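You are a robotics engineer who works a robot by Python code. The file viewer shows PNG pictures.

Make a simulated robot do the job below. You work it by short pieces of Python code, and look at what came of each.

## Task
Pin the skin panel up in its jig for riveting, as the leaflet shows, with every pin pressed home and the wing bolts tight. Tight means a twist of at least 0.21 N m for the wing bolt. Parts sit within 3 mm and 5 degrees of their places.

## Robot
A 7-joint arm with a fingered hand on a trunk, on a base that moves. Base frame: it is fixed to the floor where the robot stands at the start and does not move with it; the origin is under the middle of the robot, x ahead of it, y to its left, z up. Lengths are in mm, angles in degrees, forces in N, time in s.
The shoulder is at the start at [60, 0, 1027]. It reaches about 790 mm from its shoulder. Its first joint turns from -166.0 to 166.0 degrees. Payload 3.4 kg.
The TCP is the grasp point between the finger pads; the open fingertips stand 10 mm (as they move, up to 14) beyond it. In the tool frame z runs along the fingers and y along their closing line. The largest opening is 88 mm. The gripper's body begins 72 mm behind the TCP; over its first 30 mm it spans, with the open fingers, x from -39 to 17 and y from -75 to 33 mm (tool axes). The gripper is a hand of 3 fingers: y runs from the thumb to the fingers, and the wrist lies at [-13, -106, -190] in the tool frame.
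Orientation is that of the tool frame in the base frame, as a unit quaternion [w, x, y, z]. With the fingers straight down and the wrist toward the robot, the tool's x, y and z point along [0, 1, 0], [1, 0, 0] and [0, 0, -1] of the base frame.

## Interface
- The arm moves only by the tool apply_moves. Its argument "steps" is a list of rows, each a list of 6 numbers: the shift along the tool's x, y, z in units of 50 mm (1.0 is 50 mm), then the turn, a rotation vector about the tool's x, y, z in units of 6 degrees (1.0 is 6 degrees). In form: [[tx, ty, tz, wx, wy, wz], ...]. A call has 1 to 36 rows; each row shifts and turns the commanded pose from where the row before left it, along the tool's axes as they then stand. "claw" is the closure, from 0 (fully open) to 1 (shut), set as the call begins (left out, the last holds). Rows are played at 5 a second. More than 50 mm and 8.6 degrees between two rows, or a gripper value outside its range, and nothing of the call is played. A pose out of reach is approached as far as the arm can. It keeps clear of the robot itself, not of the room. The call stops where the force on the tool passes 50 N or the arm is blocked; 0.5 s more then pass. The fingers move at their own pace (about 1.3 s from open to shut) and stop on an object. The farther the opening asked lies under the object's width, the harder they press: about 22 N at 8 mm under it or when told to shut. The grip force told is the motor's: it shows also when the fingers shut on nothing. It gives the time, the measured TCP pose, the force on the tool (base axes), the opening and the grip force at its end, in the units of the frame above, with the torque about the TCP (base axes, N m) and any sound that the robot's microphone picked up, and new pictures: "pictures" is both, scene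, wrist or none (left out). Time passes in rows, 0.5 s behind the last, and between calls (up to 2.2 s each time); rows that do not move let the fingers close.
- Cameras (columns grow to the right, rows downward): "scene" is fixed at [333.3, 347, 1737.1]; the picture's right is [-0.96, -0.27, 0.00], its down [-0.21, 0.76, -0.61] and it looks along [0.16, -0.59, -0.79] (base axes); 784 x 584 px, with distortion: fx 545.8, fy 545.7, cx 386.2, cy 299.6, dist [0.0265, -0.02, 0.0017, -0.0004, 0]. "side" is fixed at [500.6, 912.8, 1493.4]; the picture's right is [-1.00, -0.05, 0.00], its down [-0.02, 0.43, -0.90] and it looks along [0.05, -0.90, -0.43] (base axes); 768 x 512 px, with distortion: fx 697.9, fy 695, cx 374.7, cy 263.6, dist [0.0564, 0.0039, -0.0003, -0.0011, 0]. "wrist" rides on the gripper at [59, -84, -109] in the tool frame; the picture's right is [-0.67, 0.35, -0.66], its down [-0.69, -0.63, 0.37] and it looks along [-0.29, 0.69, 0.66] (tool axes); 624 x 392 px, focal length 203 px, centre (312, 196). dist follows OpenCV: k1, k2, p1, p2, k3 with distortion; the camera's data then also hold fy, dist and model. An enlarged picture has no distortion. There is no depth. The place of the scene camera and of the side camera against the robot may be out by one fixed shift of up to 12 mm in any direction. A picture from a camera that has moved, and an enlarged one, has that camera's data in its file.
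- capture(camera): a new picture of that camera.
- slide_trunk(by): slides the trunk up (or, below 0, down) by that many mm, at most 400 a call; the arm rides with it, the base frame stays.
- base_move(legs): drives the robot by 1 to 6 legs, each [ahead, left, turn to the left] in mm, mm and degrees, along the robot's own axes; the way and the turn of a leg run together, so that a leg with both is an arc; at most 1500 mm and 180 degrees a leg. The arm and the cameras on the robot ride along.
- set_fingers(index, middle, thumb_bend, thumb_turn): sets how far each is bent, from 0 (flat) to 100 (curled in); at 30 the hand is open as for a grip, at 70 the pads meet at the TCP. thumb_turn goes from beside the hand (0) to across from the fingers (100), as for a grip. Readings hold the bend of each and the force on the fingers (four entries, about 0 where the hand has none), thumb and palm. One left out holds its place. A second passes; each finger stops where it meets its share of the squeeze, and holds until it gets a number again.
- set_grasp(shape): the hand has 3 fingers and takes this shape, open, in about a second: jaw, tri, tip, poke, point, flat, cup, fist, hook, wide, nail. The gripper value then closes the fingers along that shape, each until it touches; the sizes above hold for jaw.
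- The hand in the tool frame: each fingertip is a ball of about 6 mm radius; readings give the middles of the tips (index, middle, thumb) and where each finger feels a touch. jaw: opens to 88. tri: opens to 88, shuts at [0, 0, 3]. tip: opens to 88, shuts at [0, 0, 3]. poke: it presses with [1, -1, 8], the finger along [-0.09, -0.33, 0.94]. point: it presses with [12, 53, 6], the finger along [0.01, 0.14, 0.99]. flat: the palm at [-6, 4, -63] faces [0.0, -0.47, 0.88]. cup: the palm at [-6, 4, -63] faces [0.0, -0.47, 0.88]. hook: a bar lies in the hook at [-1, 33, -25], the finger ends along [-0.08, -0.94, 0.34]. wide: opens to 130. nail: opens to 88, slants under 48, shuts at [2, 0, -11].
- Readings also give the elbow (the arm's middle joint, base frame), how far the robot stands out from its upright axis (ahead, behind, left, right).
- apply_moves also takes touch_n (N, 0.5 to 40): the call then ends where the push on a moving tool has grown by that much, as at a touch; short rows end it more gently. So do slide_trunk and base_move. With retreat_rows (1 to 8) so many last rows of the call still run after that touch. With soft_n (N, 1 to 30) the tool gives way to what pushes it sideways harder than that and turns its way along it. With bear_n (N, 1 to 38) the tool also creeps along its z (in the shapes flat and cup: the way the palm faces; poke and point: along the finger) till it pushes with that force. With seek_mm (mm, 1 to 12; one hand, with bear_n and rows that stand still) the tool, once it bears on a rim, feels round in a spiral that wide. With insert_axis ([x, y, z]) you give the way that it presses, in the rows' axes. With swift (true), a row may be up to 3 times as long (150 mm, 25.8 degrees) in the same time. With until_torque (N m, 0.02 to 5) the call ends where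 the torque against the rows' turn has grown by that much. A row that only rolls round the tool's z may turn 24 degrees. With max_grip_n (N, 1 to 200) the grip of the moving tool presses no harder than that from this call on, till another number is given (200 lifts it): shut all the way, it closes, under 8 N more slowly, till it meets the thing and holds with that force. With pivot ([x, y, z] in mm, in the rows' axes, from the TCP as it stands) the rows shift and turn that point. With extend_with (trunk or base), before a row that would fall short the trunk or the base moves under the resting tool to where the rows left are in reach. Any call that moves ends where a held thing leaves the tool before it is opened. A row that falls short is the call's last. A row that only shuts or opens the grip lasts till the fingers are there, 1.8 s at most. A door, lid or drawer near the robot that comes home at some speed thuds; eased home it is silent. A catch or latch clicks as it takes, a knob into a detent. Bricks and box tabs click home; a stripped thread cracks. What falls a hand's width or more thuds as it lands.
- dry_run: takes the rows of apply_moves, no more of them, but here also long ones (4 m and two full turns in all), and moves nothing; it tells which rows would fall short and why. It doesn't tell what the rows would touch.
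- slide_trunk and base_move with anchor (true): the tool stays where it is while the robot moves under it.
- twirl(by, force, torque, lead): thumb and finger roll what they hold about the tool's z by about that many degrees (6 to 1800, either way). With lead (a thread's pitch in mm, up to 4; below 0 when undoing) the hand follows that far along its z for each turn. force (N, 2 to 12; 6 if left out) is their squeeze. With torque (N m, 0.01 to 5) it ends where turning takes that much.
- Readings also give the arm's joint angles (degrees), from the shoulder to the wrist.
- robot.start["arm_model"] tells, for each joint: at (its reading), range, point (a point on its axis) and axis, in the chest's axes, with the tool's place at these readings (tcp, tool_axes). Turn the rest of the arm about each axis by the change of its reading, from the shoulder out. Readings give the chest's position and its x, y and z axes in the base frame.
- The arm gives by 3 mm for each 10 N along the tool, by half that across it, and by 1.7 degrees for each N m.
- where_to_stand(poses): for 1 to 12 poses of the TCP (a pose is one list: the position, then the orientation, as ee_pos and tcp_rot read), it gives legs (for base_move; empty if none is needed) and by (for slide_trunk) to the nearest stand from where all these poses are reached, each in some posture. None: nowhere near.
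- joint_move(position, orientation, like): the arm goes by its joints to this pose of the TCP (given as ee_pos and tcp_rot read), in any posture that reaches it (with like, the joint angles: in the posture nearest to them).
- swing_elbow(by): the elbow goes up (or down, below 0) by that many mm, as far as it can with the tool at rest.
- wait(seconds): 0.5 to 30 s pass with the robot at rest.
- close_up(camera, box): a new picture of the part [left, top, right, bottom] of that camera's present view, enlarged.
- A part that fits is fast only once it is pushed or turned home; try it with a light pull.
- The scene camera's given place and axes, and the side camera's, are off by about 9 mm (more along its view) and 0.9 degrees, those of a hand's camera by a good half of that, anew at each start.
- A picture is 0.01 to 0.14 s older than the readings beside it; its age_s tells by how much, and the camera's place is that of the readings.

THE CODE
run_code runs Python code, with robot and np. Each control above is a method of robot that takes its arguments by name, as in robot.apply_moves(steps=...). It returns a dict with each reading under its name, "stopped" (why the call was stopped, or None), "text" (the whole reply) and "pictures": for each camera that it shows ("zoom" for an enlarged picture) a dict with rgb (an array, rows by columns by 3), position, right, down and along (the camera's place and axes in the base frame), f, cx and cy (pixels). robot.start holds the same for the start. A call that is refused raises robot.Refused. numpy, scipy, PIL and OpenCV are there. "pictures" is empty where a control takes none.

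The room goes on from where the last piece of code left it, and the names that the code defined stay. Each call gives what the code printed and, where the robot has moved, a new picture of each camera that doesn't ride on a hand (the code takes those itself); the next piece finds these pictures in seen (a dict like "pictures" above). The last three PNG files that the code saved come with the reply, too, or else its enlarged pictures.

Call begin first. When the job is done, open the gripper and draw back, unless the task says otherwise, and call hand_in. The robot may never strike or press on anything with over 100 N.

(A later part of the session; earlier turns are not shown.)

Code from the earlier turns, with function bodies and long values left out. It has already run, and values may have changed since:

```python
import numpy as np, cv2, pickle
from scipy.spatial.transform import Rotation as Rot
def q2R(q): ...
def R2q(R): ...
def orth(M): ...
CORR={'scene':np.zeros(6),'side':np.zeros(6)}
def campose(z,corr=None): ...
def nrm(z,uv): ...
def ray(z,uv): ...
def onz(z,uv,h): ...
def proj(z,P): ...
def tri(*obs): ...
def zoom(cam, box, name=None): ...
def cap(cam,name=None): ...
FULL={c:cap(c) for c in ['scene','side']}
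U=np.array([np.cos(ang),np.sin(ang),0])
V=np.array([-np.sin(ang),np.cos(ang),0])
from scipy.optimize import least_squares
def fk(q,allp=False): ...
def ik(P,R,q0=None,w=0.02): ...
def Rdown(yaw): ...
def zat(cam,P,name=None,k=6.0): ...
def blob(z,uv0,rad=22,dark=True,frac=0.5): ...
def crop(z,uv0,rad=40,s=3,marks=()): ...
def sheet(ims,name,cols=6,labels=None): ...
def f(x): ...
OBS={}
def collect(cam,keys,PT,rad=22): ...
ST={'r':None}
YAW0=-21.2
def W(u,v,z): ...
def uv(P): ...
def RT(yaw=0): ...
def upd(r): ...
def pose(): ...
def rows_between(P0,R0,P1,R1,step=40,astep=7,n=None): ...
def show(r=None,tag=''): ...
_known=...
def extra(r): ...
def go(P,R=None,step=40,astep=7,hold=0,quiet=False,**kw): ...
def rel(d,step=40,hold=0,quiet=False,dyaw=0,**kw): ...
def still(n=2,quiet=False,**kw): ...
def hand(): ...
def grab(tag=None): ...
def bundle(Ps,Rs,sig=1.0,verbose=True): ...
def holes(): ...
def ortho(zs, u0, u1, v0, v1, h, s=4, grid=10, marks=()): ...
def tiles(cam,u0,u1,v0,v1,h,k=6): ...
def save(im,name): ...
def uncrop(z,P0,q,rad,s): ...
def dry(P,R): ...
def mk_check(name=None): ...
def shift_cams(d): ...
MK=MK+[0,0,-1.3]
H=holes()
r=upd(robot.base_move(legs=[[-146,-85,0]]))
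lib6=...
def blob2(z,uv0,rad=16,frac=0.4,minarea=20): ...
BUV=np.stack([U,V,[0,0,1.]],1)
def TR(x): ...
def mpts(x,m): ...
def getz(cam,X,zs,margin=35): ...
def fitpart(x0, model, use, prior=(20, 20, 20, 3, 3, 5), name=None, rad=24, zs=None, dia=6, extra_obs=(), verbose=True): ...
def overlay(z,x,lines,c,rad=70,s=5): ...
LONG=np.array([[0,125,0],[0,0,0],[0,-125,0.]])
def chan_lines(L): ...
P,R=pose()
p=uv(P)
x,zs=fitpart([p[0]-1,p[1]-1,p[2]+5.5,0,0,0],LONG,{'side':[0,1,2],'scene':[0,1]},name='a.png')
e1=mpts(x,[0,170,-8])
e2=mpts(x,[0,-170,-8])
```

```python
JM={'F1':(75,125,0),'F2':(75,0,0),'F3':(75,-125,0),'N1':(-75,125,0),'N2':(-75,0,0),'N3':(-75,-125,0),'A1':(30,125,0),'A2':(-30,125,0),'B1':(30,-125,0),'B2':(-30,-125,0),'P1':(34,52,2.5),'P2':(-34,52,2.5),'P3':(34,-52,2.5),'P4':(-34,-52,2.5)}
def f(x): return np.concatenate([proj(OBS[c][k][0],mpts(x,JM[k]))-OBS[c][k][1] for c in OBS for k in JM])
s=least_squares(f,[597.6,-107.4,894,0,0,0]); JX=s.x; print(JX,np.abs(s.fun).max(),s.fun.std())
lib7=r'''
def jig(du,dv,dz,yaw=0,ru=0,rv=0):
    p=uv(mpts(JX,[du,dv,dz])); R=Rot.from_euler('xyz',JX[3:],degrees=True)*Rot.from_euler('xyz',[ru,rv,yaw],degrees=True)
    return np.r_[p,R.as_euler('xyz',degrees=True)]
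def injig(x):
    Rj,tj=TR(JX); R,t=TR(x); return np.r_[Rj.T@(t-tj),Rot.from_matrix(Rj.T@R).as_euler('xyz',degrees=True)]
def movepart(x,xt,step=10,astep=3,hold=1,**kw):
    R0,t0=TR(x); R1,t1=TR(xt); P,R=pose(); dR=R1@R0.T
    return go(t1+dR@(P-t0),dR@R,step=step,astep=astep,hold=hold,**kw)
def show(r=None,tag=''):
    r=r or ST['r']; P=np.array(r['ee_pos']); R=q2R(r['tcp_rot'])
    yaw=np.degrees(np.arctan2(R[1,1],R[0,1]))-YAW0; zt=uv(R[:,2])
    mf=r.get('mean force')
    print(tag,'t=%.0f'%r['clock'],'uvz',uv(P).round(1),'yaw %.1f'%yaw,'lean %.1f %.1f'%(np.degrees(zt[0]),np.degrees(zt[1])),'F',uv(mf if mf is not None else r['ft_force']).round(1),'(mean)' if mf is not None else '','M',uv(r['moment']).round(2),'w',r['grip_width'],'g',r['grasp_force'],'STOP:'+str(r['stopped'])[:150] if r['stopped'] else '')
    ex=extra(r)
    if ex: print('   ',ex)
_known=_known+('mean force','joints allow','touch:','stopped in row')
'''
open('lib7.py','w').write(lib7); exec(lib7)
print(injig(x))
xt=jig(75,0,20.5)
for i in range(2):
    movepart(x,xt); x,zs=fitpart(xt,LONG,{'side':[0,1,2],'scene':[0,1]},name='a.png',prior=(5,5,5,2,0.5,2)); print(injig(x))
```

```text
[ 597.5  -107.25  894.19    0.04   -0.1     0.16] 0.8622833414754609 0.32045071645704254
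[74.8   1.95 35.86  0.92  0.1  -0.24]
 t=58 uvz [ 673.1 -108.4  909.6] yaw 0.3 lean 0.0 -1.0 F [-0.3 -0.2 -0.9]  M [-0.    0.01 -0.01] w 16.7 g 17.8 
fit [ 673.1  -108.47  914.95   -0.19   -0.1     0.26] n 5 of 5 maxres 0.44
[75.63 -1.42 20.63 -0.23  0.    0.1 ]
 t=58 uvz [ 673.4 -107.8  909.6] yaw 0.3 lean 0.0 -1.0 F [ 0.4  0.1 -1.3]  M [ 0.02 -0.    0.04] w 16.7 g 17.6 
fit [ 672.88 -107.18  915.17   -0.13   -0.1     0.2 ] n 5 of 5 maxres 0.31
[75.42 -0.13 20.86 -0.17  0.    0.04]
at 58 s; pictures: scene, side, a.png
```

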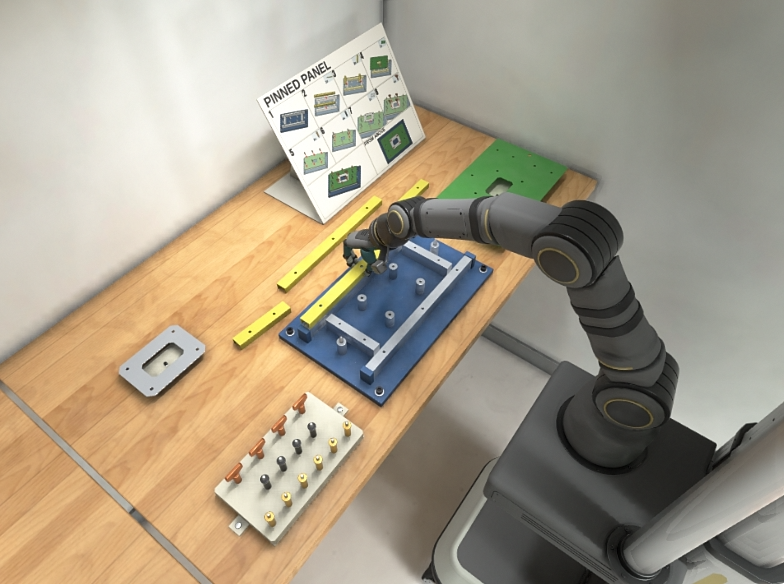

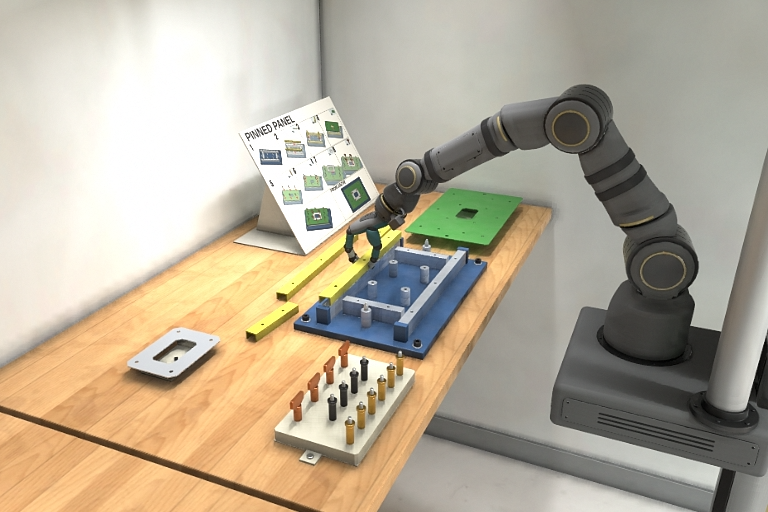

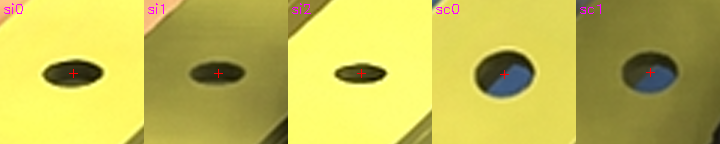

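```python
USE={'side':[0,1,2],'scene':[0,1]}
xt=jig(75,0,16.8)
r=movepart(x,xt,step=1.5,touch_n=4); x,zs=fitpart(xt,LONG,USE,name='a.png',prior=(5,5,5,2,0.5,2)); print(injig(x))
e=injig(x)
if not r['stopped'] and abs(e[0]-75)<0.5 and abs(e[5])<0.15:
    xt=jig(75,0,1.0)
    r=movepart(x,xt,step=1.5,touch_n=5); x,zs=fitpart(np.r_[x[:2],uv(pose()[0])[2]+5.5,x[3:]],LONG,USE,name='a.png',prior=(5,5,5,2,0.5,2)); print(injig(x))
zat('side',mpts(x,[0,50,0]),'b.png',4);
```

```text
t=59 uvz [ 673.  -107.4  905.4] yaw 0.2 lean 0.1 -0.2 F [-0.3 -0.2 -2.4]  M [-0.01 -0.01  0.02] w 16.7 g 18.1 
fit [ 671.91 -106.32  911.11    0.51   -0.1     0.17] n 5 of 5 maxres 0.42
[74.44  0.73 16.8   0.47 -0.    0.01]
at 59 s; pictures: scene, side, a.png, b.png
```

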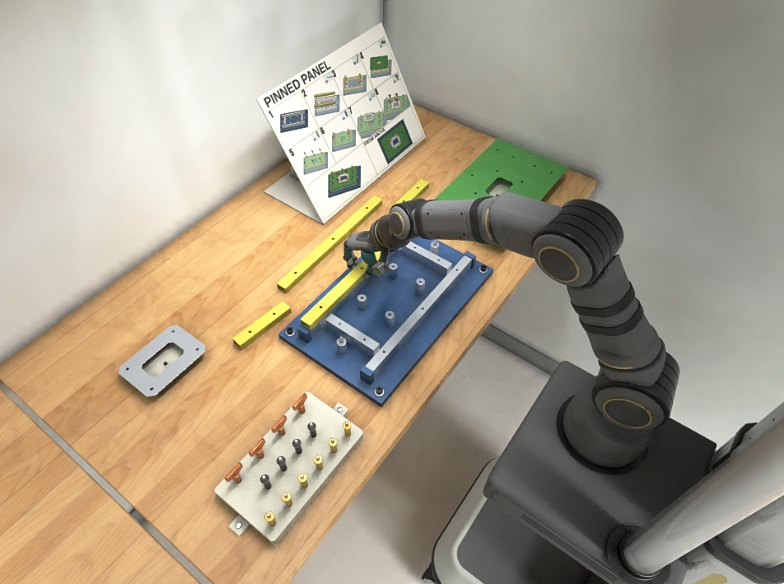

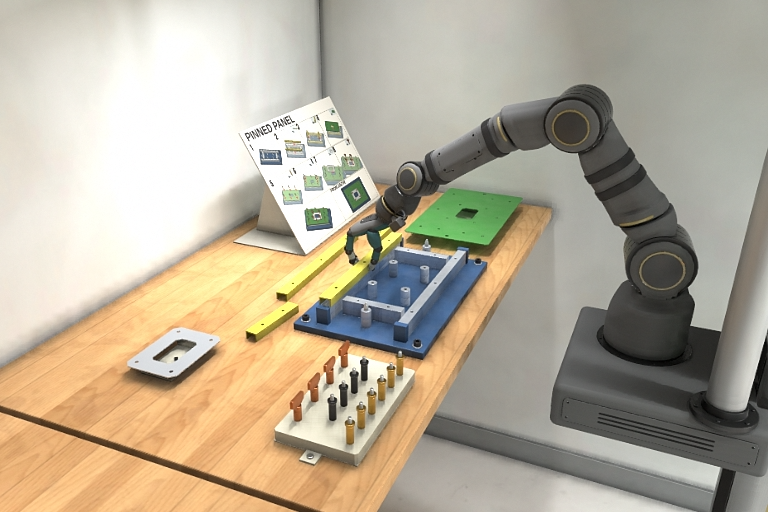

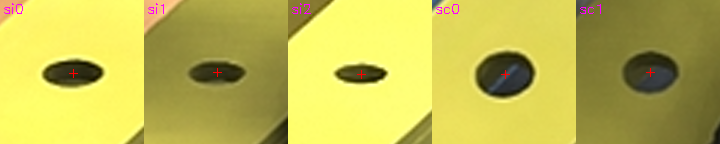

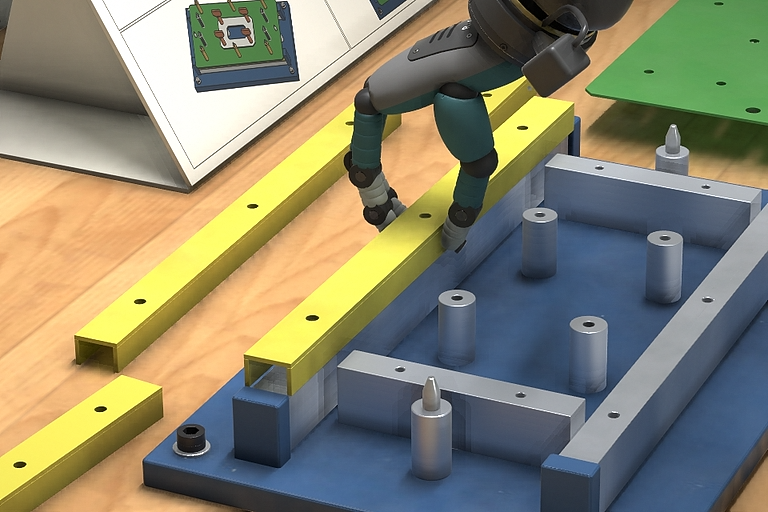

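```python
xt=jig(75,0,17.2)
for i in range(4):
    r=movepart(x,xt,step=1.5); x,zs=fitpart(xt,LONG,USE,name='a.png',prior=(5,5,5,2,0.5,2),verbose=False); e=injig(x); print(e, ST['r']['joint angles'])
    if abs(e[0]-75)<0.3 and abs(e[1])<0.4 and abs(e[5])<0.08 and abs(e[3])<0.3: break
e1=mpts(x,[0,170,-12]); e2=mpts(x,[0,-170,-12])
sheet([crop(z,proj(z,e),70,4) for z,e in [(getz('side',e1,zs,70),e1),(getz('scene',e1,zs,70),e1),(getz('side',e2,zs,70),e2)]],'b.png',3)
```

```text
t=60 uvz [ 672.2 -106.8  905.9] yaw 0.3 lean 0.0 -1.0 F [-0.2  2.5 -1.3]  M [ 0.   -0.03  0.04] w 16.6 g 17.6 
[75.01 -0.57 16.71  0.35 -0.   -0.14] [-8.8, 28.2, -15.4, 96.7, 23.6, 20.0, -22.3]
 t=60 uvz [ 672.3 -106.8  906. ] yaw 0.3 lean 0.0 -1.0 F [-0.2  2.9 -1.4]  M [ 0.02 -0.02  0.03] w 16.6 g 18.2 
[75.23 -0.56 16.85  0.4  -0.   -0.21] [-8.8, 28.2, -15.4, 96.7, 23.6, 20.0, -22.3]
 t=61 uvz [ 672.4 -106.4  906.2] yaw 0.4 lean 0.1 -1.7 F [ 0.6 -0.1 -1.8]  M [ 0.04 -0.03  0.02] w 16.6 g 17.9 
[75.27 -0.6  17.04  0.44 -0.   -0.21] [-10.1, 28.3, -16.6, 96.7, 22.6, 20.1, -21.2]
 t=62 uvz [ 673.9 -105.7  906.7] yaw 0.8 lean 0.2 -2.1 F [-0.6 -0.8 -0.6]  M [-0.02  0.02  0.01] w 16.6 g 17.8 
[75.44  0.3  17.81 -1.93  0.    0.1 ] [-10.3, 28.1, -16.5, 96.9, 22.3, 19.6, -21.5]
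at 62 s; pictures: scene, side, a.png, b.png
```

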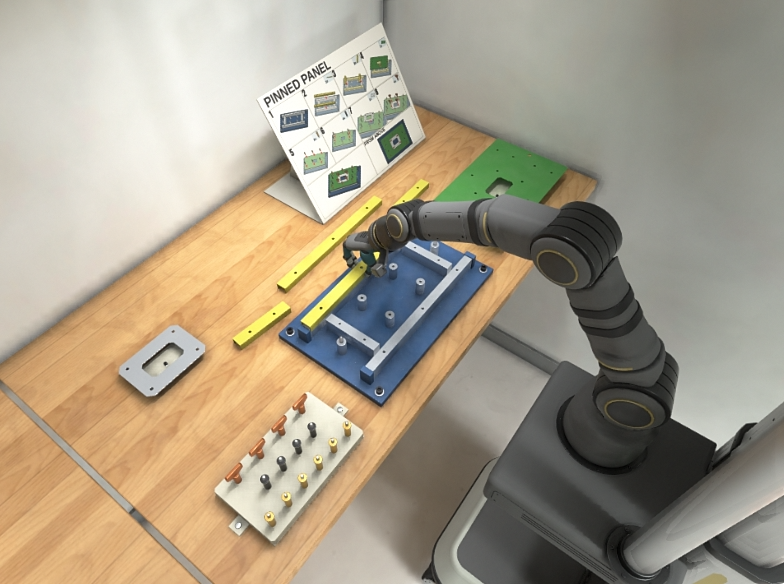

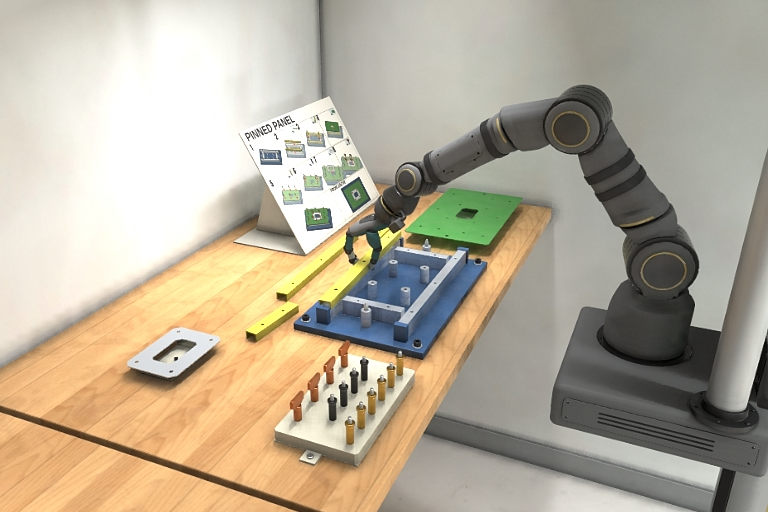

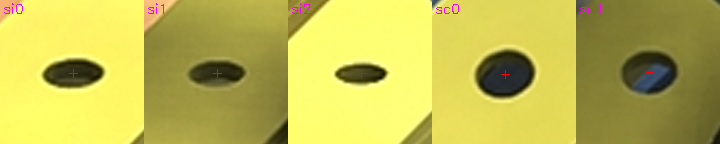

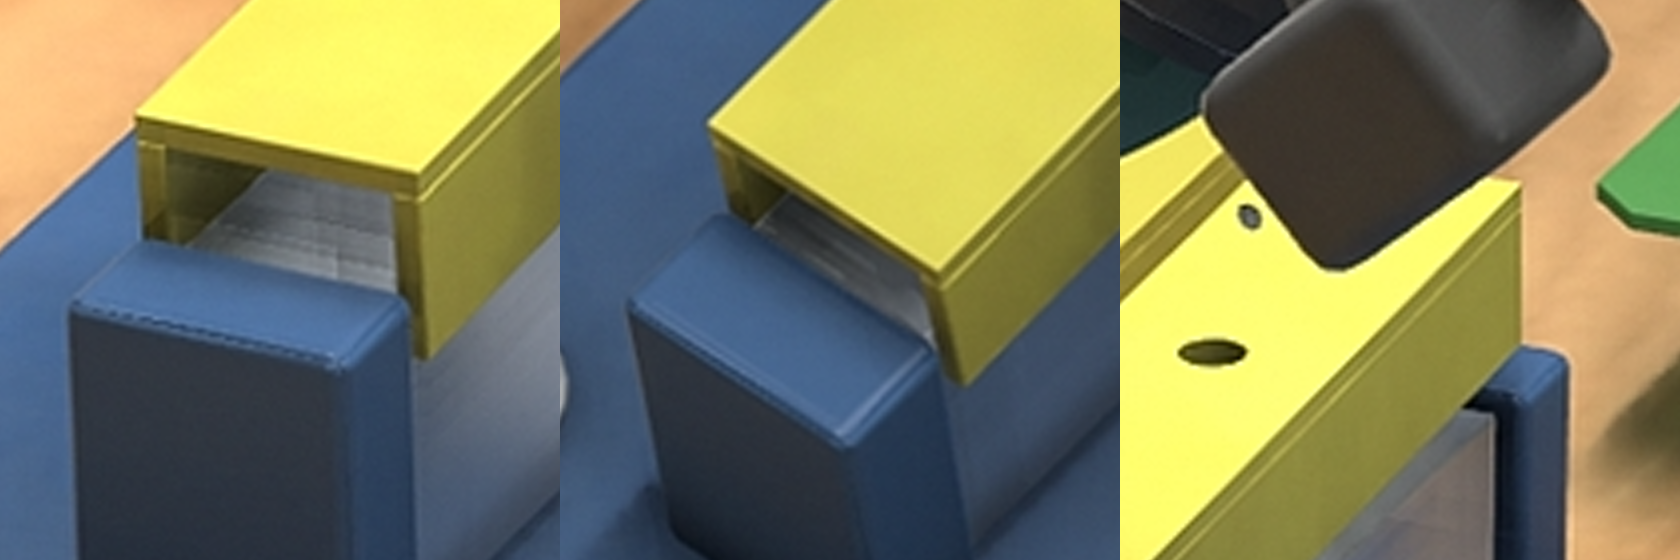

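```python
xt=jig(75,0,10)
r=movepart(x,xt,step=1.0,astep=0.3,touch_n=4); x,zs=fitpart(np.r_[xt[:2],uv(pose()[0])[2]+5.5,xt[3:]],LONG,USE,name='a.png',prior=(5,5,5,3,0.5,2),verbose=False); e=injig(x); print(e)
e1=mpts(x,[0,170,-12]); e2=mpts(x,[0,-170,-12])
sheet([crop(z,proj(z,e),70,4) for z,e in [(getz('side',e1,zs,70),e1),(getz('scene',e1,zs,70),e1),(getz('side',e2,zs,70),e2)]],'b.png',3)
```

```text
t=64 uvz [ 671.8 -105.6  899.6] yaw 0.8 lean 0.3 -0.5 F [ 1.1 -1.3 -0.7]  M [-0.01 -0.04  0.  ] w 16.6 g 17.7 
[75.    0.15 11.09 -0.27 -0.   -0.04]
at 64 s; pictures: scene, side, a.png, b.png
```

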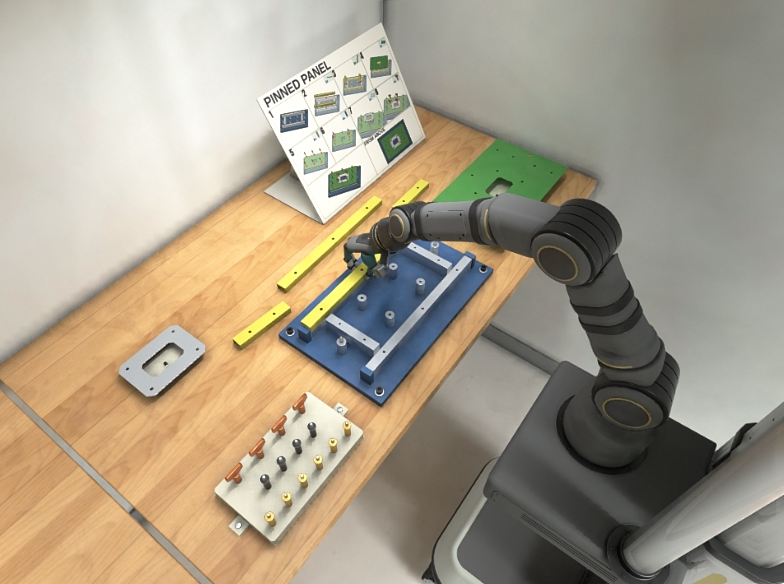

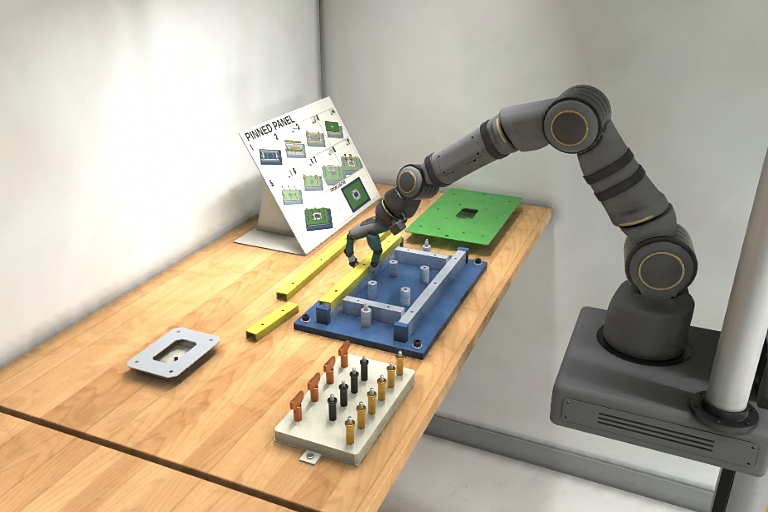

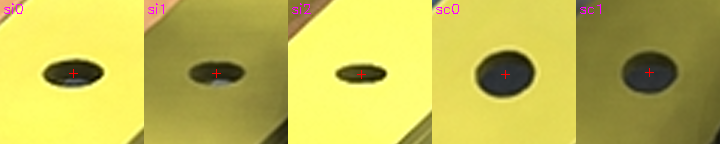

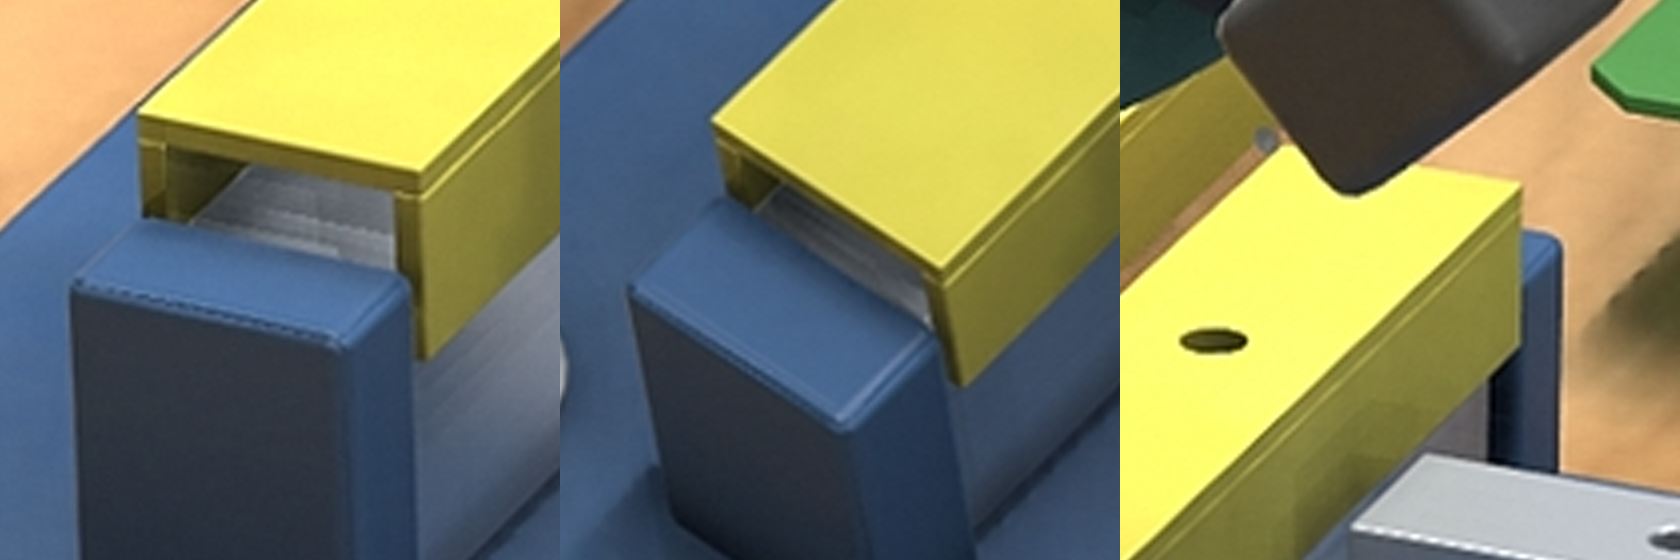

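```python
r=rel([0,0.2,-12],step=1.2,touch_n=6)
x,zs=fitpart(jig(75,0,2.5),LONG,USE,prior=(5,5,5,3,0.5,2),verbose=False); print(injig(x))
if injig(x)[2]<3.5:
    rel([0,0,0.8]); still(4,claw=0.45); rel([0,0,50],step=15)
    go(W(780,-130,960),RT(1.1))
    xF,zs=fitpart(jig(75,0,2.5),LONG,USE,name='a.png',prior=(5,5,5,3,0.5,2),verbose=False); print(injig(xF))
```

```text
t=66 uvz [ 673.  -106.   890.6] yaw 0.8 lean 0.7 -0.4 F [ 2.8 -0.4 -0.3]  M [-0.01 -0.05 -0.01] w 16.6 g 17.1 STOP:stopped in row 11: the force on the tool changed by as much as was asked; the commanded pose now lies on the row's line, as far along as the tool got
[75.04 -0.06  2.58  0.03 -0.   -0.02]
 t=67 uvz [ 672.9 -105.9  890.8] yaw 0.7 lean 0.3 -0.1 F [ 2.3  0.6 -1.2]  M [-0.01 -0.03  0.03] w 16.5 g 17.9 
 t=69 uvz [ 671.6 -105.7  893.2] yaw 0.7 lean 0.2 -0.1 F [1.  0.2 0. ] (mean) M [-0.    0.01 -0.04] w 47.9 g 0.1 
 t=70 uvz [ 671.  -105.3  941.5] yaw 0.7 lean 0.2 -0.1 F [-0.5  0.   0.7]  M [ 0.02  0.02 -0.02] w 47.9 g 0.0 
 t=71 uvz [ 781.3 -130.1  959.3] yaw 0.8 lean 0.0 0.0 F [-0.2  0.2 -0.4]  M [ 0.01  0.01 -0.05] w 47.9 g 0.0 
[74.94 -0.04  2.57  0.04 -0.   -0.01]
at 71 s; pictures: scene, side, a.png
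```

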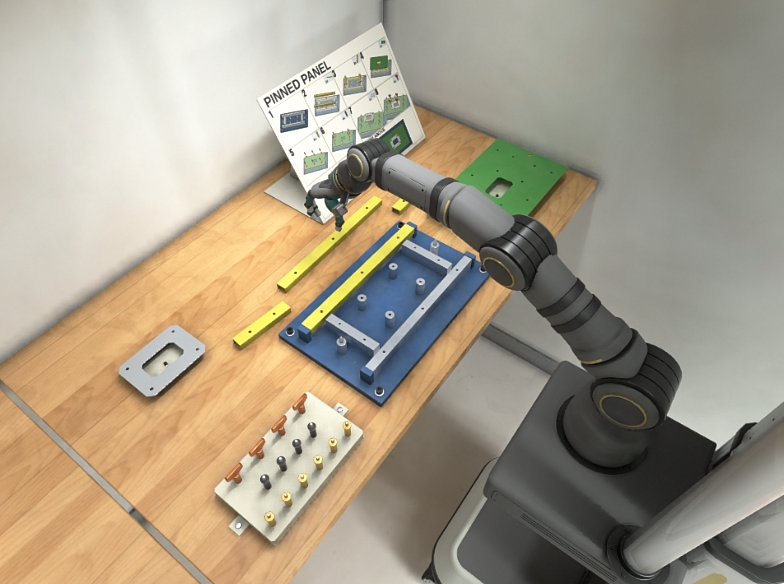

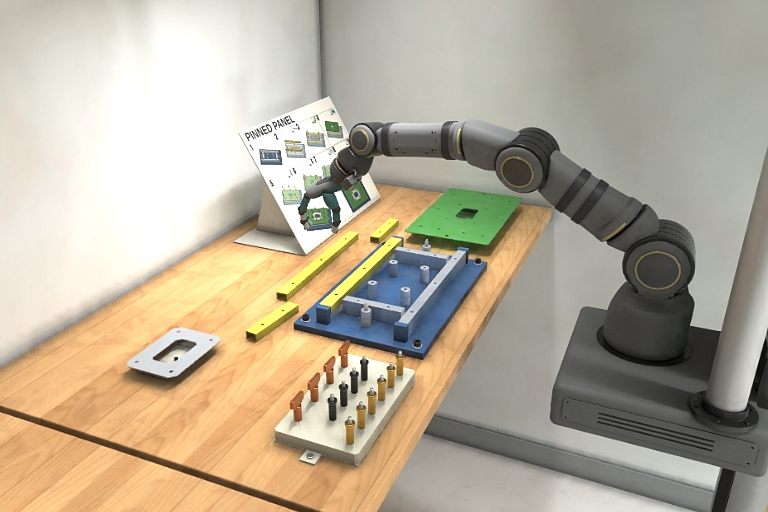

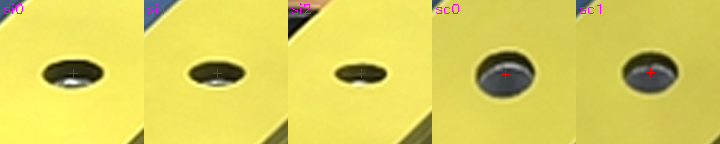

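```python
go(W(802.8,-166.5,890),RT(1.1),claw=0.5)
go(W(802.8,-166.5,868),RT(1.1),step=10,hold=1)
r=go(W(802.8,-166.5,861.8),RT(1.1),step=1.5,touch_n=3)
if r['stopped']: rel([0,0,1])
still(8,claw=1.0,max_grip_n=18); hand()
rel([0,0,25],step=6,hold=2); hand()
P,R=pose(); zat('side',P,'c.png',4);
```

```text
t=73 uvz [ 800.6 -168.1  891.9] yaw 1.2 lean 0.0 -0.2 F [0.4 0.5 0.4]  M [-0.04 -0.03 -0.02] w 43.3 g 0.0 
 t=74 uvz [ 804.8 -165.8  868.5] yaw 1.2 lean 0.0 -0.2 F [ 0.7  0.2 -0.3]  M [-0.01 -0.   -0.01] w 43.3 g 0.1 
 t=75 uvz [ 802.7 -166.8  861.6] yaw 0.8 lean -0.2 0.1 F [-0.2  0.5  0. ]  M [ 0.   -0.01  0.  ] w 43.3 g 0.1 
 t=78 uvz [ 802.9 -168.   861.2] yaw 0.8 lean -0.2 0.1 F [0.2 0.2 0.2] (mean) M [-0.02 -0.02  0.04] w 17.2 g 18.2 
shape jaw bend [63.0, 63.0, 60.0, 100.0] ff [10.3, 6.1, 0.0, 0.0, 16.8, 0.0] tips [[4.7, 14.5, 3.3], [-8.3, 13.7, 2.3], [0.3, -16.2, 1.8]] q [5.2, 68.0, -12.5, 36.7, 24.3, 40.8, -20.0]
 t=79 uvz [ 801.2 -166.4  885.5] yaw 0.8 lean -0.3 0.1 F [-0.4 -0.1 -0.5] (mean) M [0.   0.   0.02] w 17.4 g 18.2 
shape jaw bend [63.0, 62.0, 60.0, 100.0] ff [10.4, 6.3, 0.0, 0.1, 16.5, 0.1] tips [[4.7, 14.5, 3.3], [-10.0, 13.7, 3.3], [0.3, -16.2, 1.8]] q [5.1, 66.1, -13.0, 35.5, 23.7, 43.8, -18.9]
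at 79 s; pictures: scene, side, c.png
```

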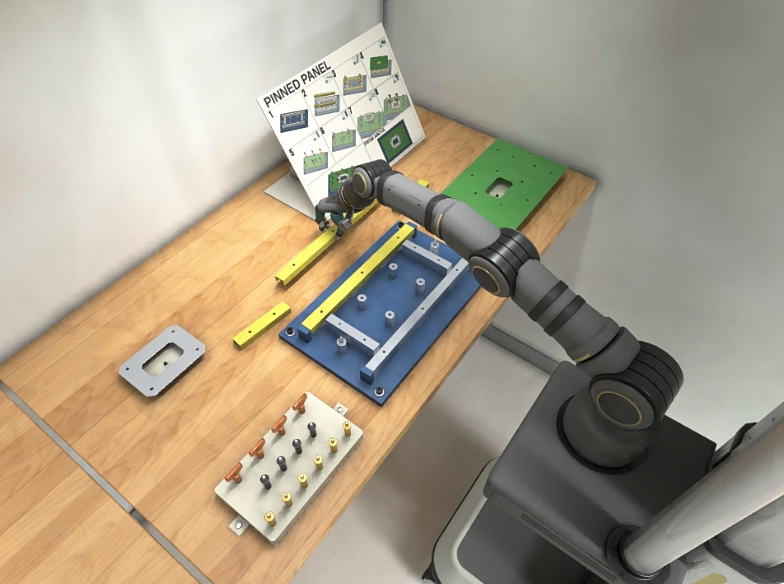

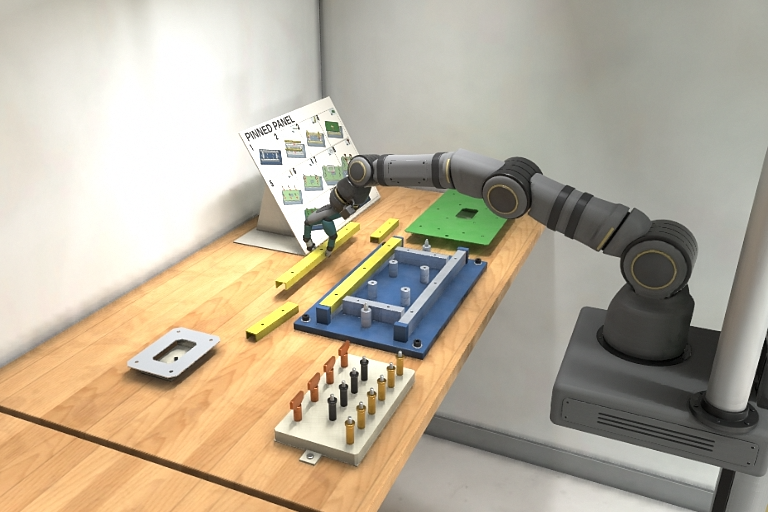

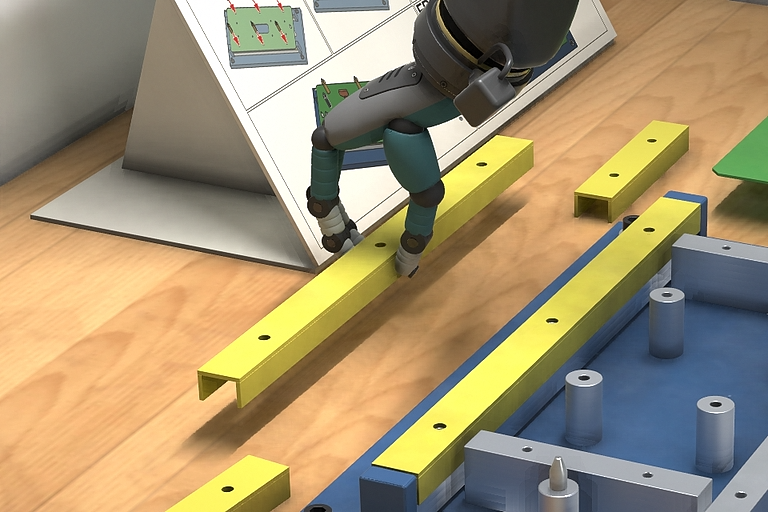

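```python
go(W(790,-160,955),RT(0.5),step=15)
go(W(600,-107,955),RT(0),step=30)
r=upd(robot.base_move(legs=[[-60,0,0]])); show(); print(uv(r['chest position']),r['robot x, y, heading'])
go(W(522,-107,920),RT(0.1),step=15,hold=2); hand()
P,R=pose(); p=uv(P)
x,zs=fitpart([p[0],p[1],p[2]+5.5,0,0,0],LONG,USE,name='a.png'); print(injig(x))
e1=mpts(x,[0,170,-8]); e2=mpts(x,[0,-170,-8])
sheet([overlay(getz('side',e1,zs,70),x,chan_lines(170),e1,60,4),overlay(getz('scene',e1,zs,70),x,chan_lines(170),e1,60,4),overlay(getz('side',e2,zs,70),x,chan_lines(170),e2,60,4)],'b.png',3)
```

```text
t=81 uvz [ 792.5 -160.2  955.1] yaw 0.8 lean 0.2 0.0 F [ 0.1 -0.2 -1. ]  M [-0.   -0.04  0.01] w 17.4 g 17.7 
 t=83 uvz [ 599.6 -106.   955.3] yaw -0.4 lean -0.0 0.2 F [ 1.3  0.3 -0.9]  M [-0.02 -0.01 -0.02] w 16.9 g 18.1 
 t=84 uvz [ 540.3 -105.7  955.2] yaw -0.4 lean 0.1 0.1 F [-0.4  0.4 -0.6]  M [-0.02 -0.02  0.01] w 16.9 g 18.4 
[  20.74  -93.85 1026.1 ] [-13.6, -92.1, -20.6]
 t=86 uvz [ 522.7 -106.6  919.8] yaw 0.1 lean 0.2 0.1 F [ 0.3  0.1 -1.2] (mean) M [-0.01  0.03  0.  ] w 16.9 g 18.4 
shape jaw bend [63.0, 63.0, 60.0, 100.0] ff [11.2, 5.5, 0.0, 0.1, 17.0, 0.0] tips [[5.1, 12.7, 2.4], [-9.1, 13.3, 2.8], [1.1, -16.5, 1.9]] q [-10.1, 9.1, -15.8, 120.2, 21.0, 14.9, -23.1]
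fit [ 522.24 -107.44  924.77    0.32    0.     -0.3 ] n 4 of 5 maxres 0.18
[-75.2    0.04  30.7    0.29   0.1   -0.46]
at 86 s; pictures: scene, side, a.png, b.png
```

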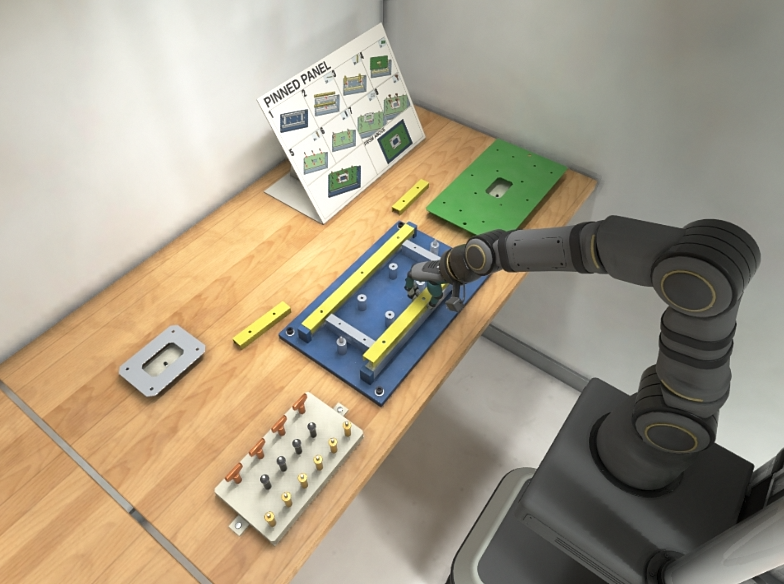

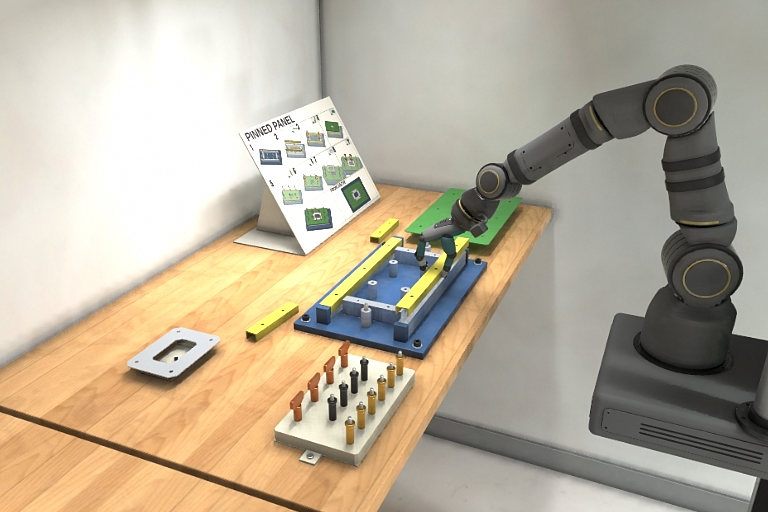

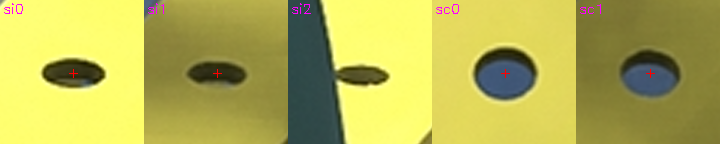

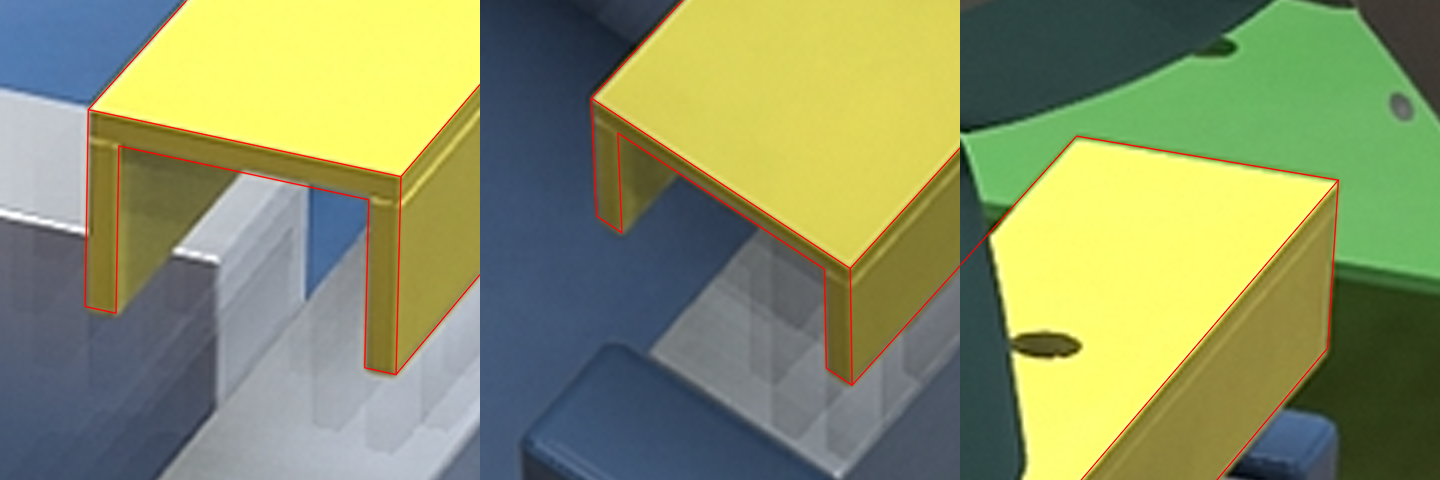

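```python
PR=(5,5,5,3,0.5,2)
def servo(x,xt,model,use,tol=(0.3,0.35,0.6,0.35,1,0.08),n=4,gain=1.0,prior=PR,dia=6,**kw):
    for i in range(n):
        xx=x+gain*(xt-x) if i else xt
        r=movepart(x,xx,quiet=True,**kw); 
        x,zs=fitpart(xx,model,use,name='a.png',prior=prior,verbose=False,dia=dia)
        print('err',(x-xt).round(2),'F',uv(r['ft_force']).round(1),r['stopped'] or '')
        if r['stopped'] or np.all(np.abs(x-xt)<tol): break
    return x,zs
x,zs=servo(x,jig(-75,-0.2,22.5,ru=-1),LONG,USE,gain=0.8)
xt=jig(-75,-0.1,16.5,ru=-1)
r=movepart(x,xt,step=1.0,touch_n=4); x,zs=fitpart(xt,LONG,USE,name='a.png',prior=PR,verbose=False); print(injig(x))
e1=mpts(x,[0,170,-12]); e2=mpts(x,[0,-170,-12])
sheet([crop(z,proj(z,e),70,4) for z,e in [(getz('side',e1,zs,70),e1),(getz('scene',e1,zs,70),e1),(getz('side',e2,zs,70),e2)]],'b.png',3)
```

```text
err [ 0.25 -0.03  1.05  0.1   0.    0.02] F [ 0.5 -0.  -0.5] 
err [ 0.28 -0.27 -0.94 -0.32  0.    0.08] F [-0.4  0.4 -1.4] 
err [-0.57 -0.37  0.26 -0.09  0.    1.78] F [-0.1 -0.8 -1.4] 
err [-0.06 -1.16 -0.17  0.12  0.    0.31] F [-0.6 -0.4 -1.4] 
 t=90 uvz [ 521.  -105.5  905.5] yaw -1.2 lean 0.4 -1.1 F [ 0.5 -0.7 -1.7]  M [ 0.03 -0.01  0.02] w 17.1 g 17.6 
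[-76.03   0.31  16.51  -0.1   -0.    -0.71]
at 90 s; pictures: scene, side, a.png, b.png
```

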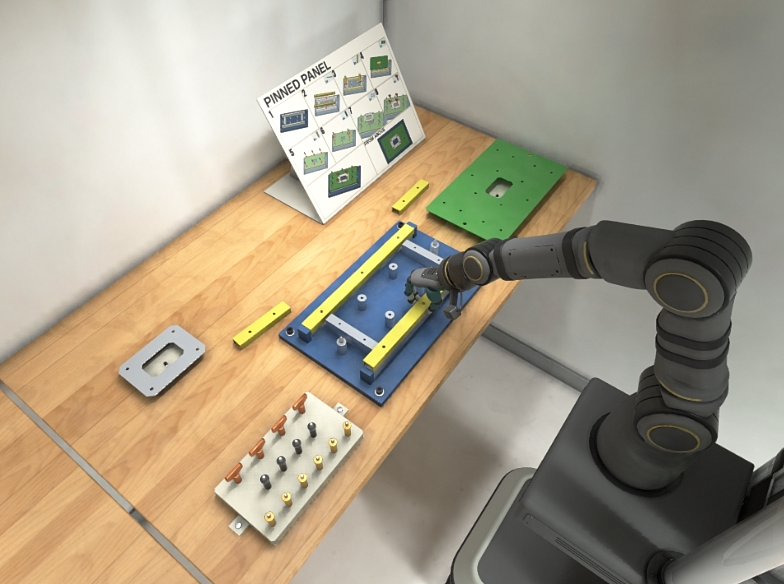

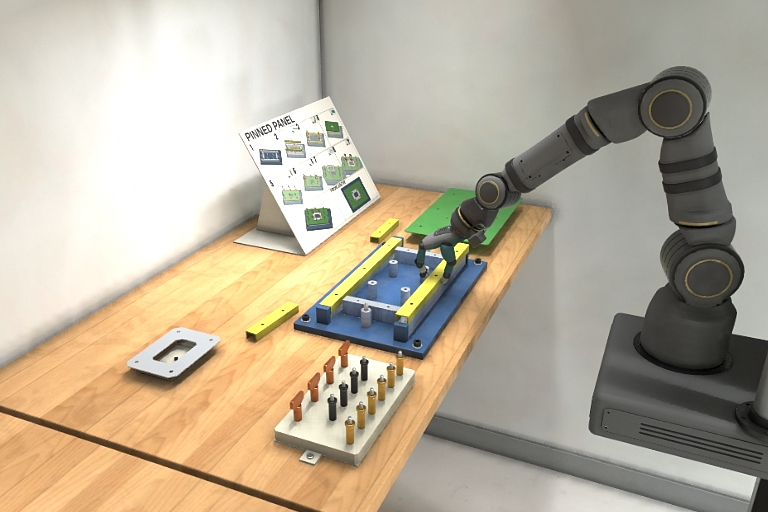

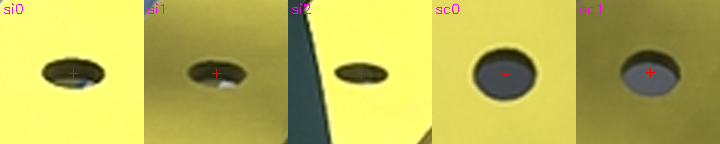

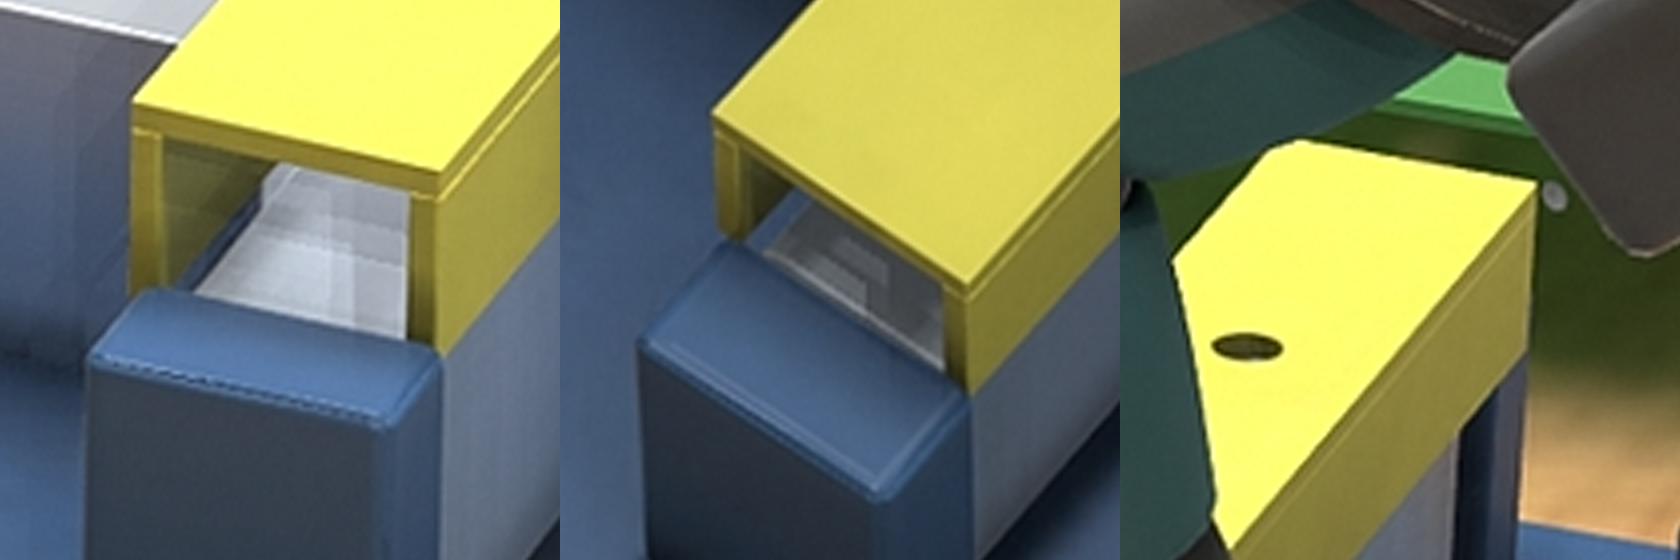

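```python
xt=jig(-75,0,16.5,ru=-0.1)
r=movepart(x,xt,step=0.3,astep=0.2,touch_n=5); hand(); x,zs=fitpart(xt,LONG,USE,name='a.png',prior=PR,verbose=False); print(injig(x))
def ends(x,zs,L=170):
    e1=mpts(x,[0,L,-12]); e2=mpts(x,[0,-L,-12])
    sheet([crop(z,proj(z,e),70,4) for z,e in [(getz('side',e1,zs,70),e1),(getz('scene',e1,zs,70),e1),(getz('side',e2,zs,70),e2)]],'b.png',3)
ends(x,zs)
```

```text
t=92 uvz [ 524.3 -106.4  906.3] yaw -0.7 lean 0.5 -1.2 F [-0.4  0.2 -0.5]  M [0.02 0.02 0.04] w 17.1 g 18.6 
shape jaw bend [64.0, 63.0, 60.0, 100.0] ff [10.6, 6.7, 0.1, 0.0, 17.6, 0.0] tips [[5.1, 12.7, 2.4], [-9.1, 13.3, 2.8], [-0.2, -16.6, 1.4]] q [-11.9, 11.0, -16.8, 121.0, 19.0, 11.7, -20.1]
[-74.12   0.33  16.81  -0.39  -0.    -0.02]
at 92 s; pictures: scene, side, a.png, b.png
```

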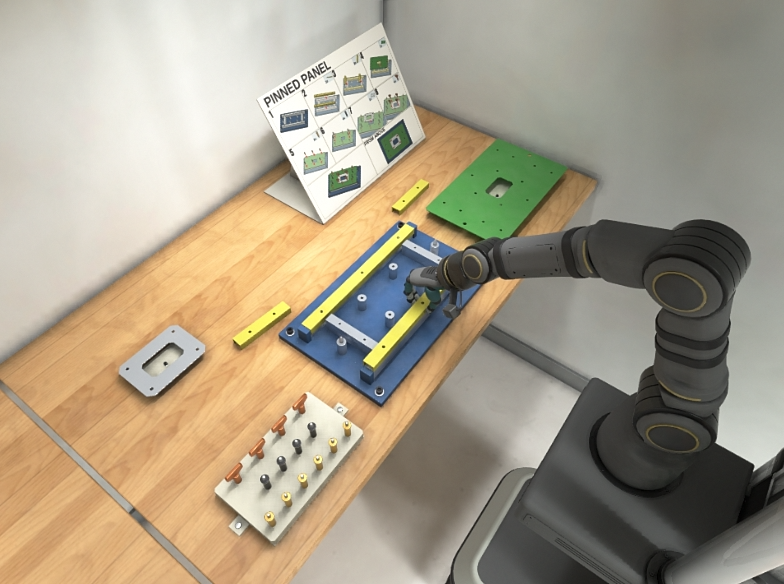

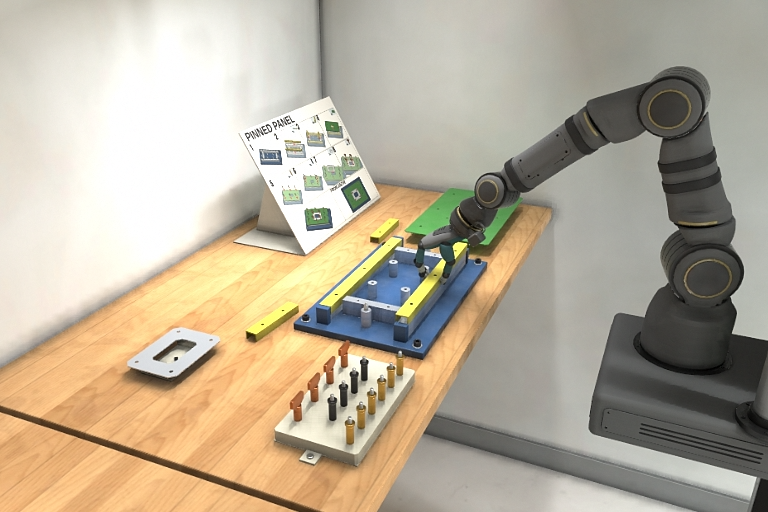

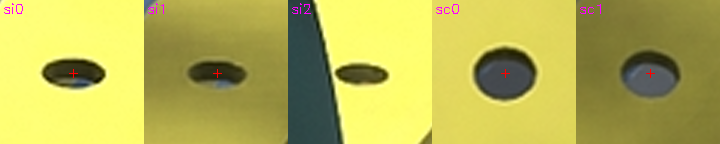

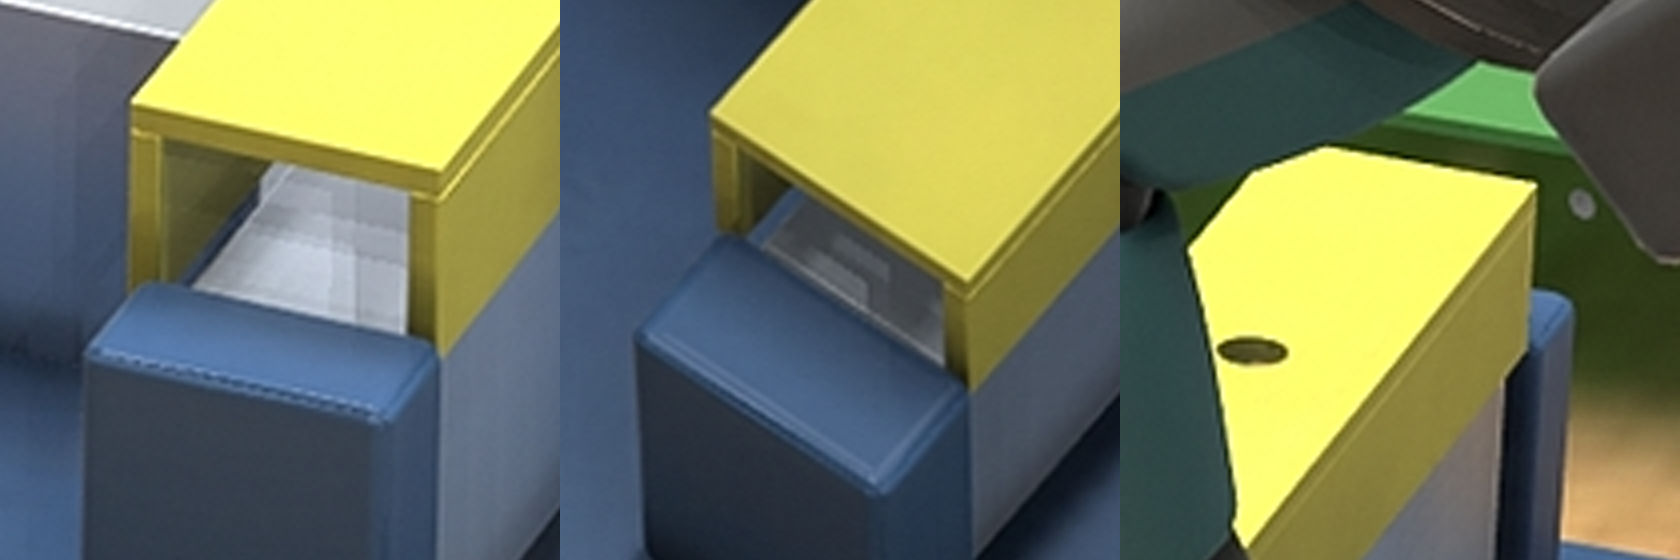

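```python
r=rel([-0.8,-0.2,-0.3],step=0.3,hold=1); x,zs=fitpart(x,LONG,USE,name='a.png',prior=PR,verbose=False); print(injig(x))
r=rel([0,0,-2],step=0.5,hold=1,touch_n=4); x,zs=fitpart(x-[0,0,2,0,0,0],LONG,USE,name='a.png',prior=PR,verbose=False); print(injig(x))
ends(x,zs)
```

```text
t=93 uvz [ 522.8 -107.1  904.7] yaw -0.7 lean 0.4 -1.1 F [-0.1  0.6 -1.2]  M [-0.   -0.02  0.01] w 17.1 g 18.0 
[-74.98  -0.34  15.5    0.06  -0.    -0.27]
 t=94 uvz [ 523.3 -106.5  902.2] yaw -0.1 lean 0.2 -1.1 F [-2.8  0.8 -0.4]  M [-0.    0.03  0.01] w 17.2 g 18.0 
[-74.87   0.1   13.85   0.61  -0.    -0.01]
at 95 s; pictures: scene, side, a.png, b.png
```

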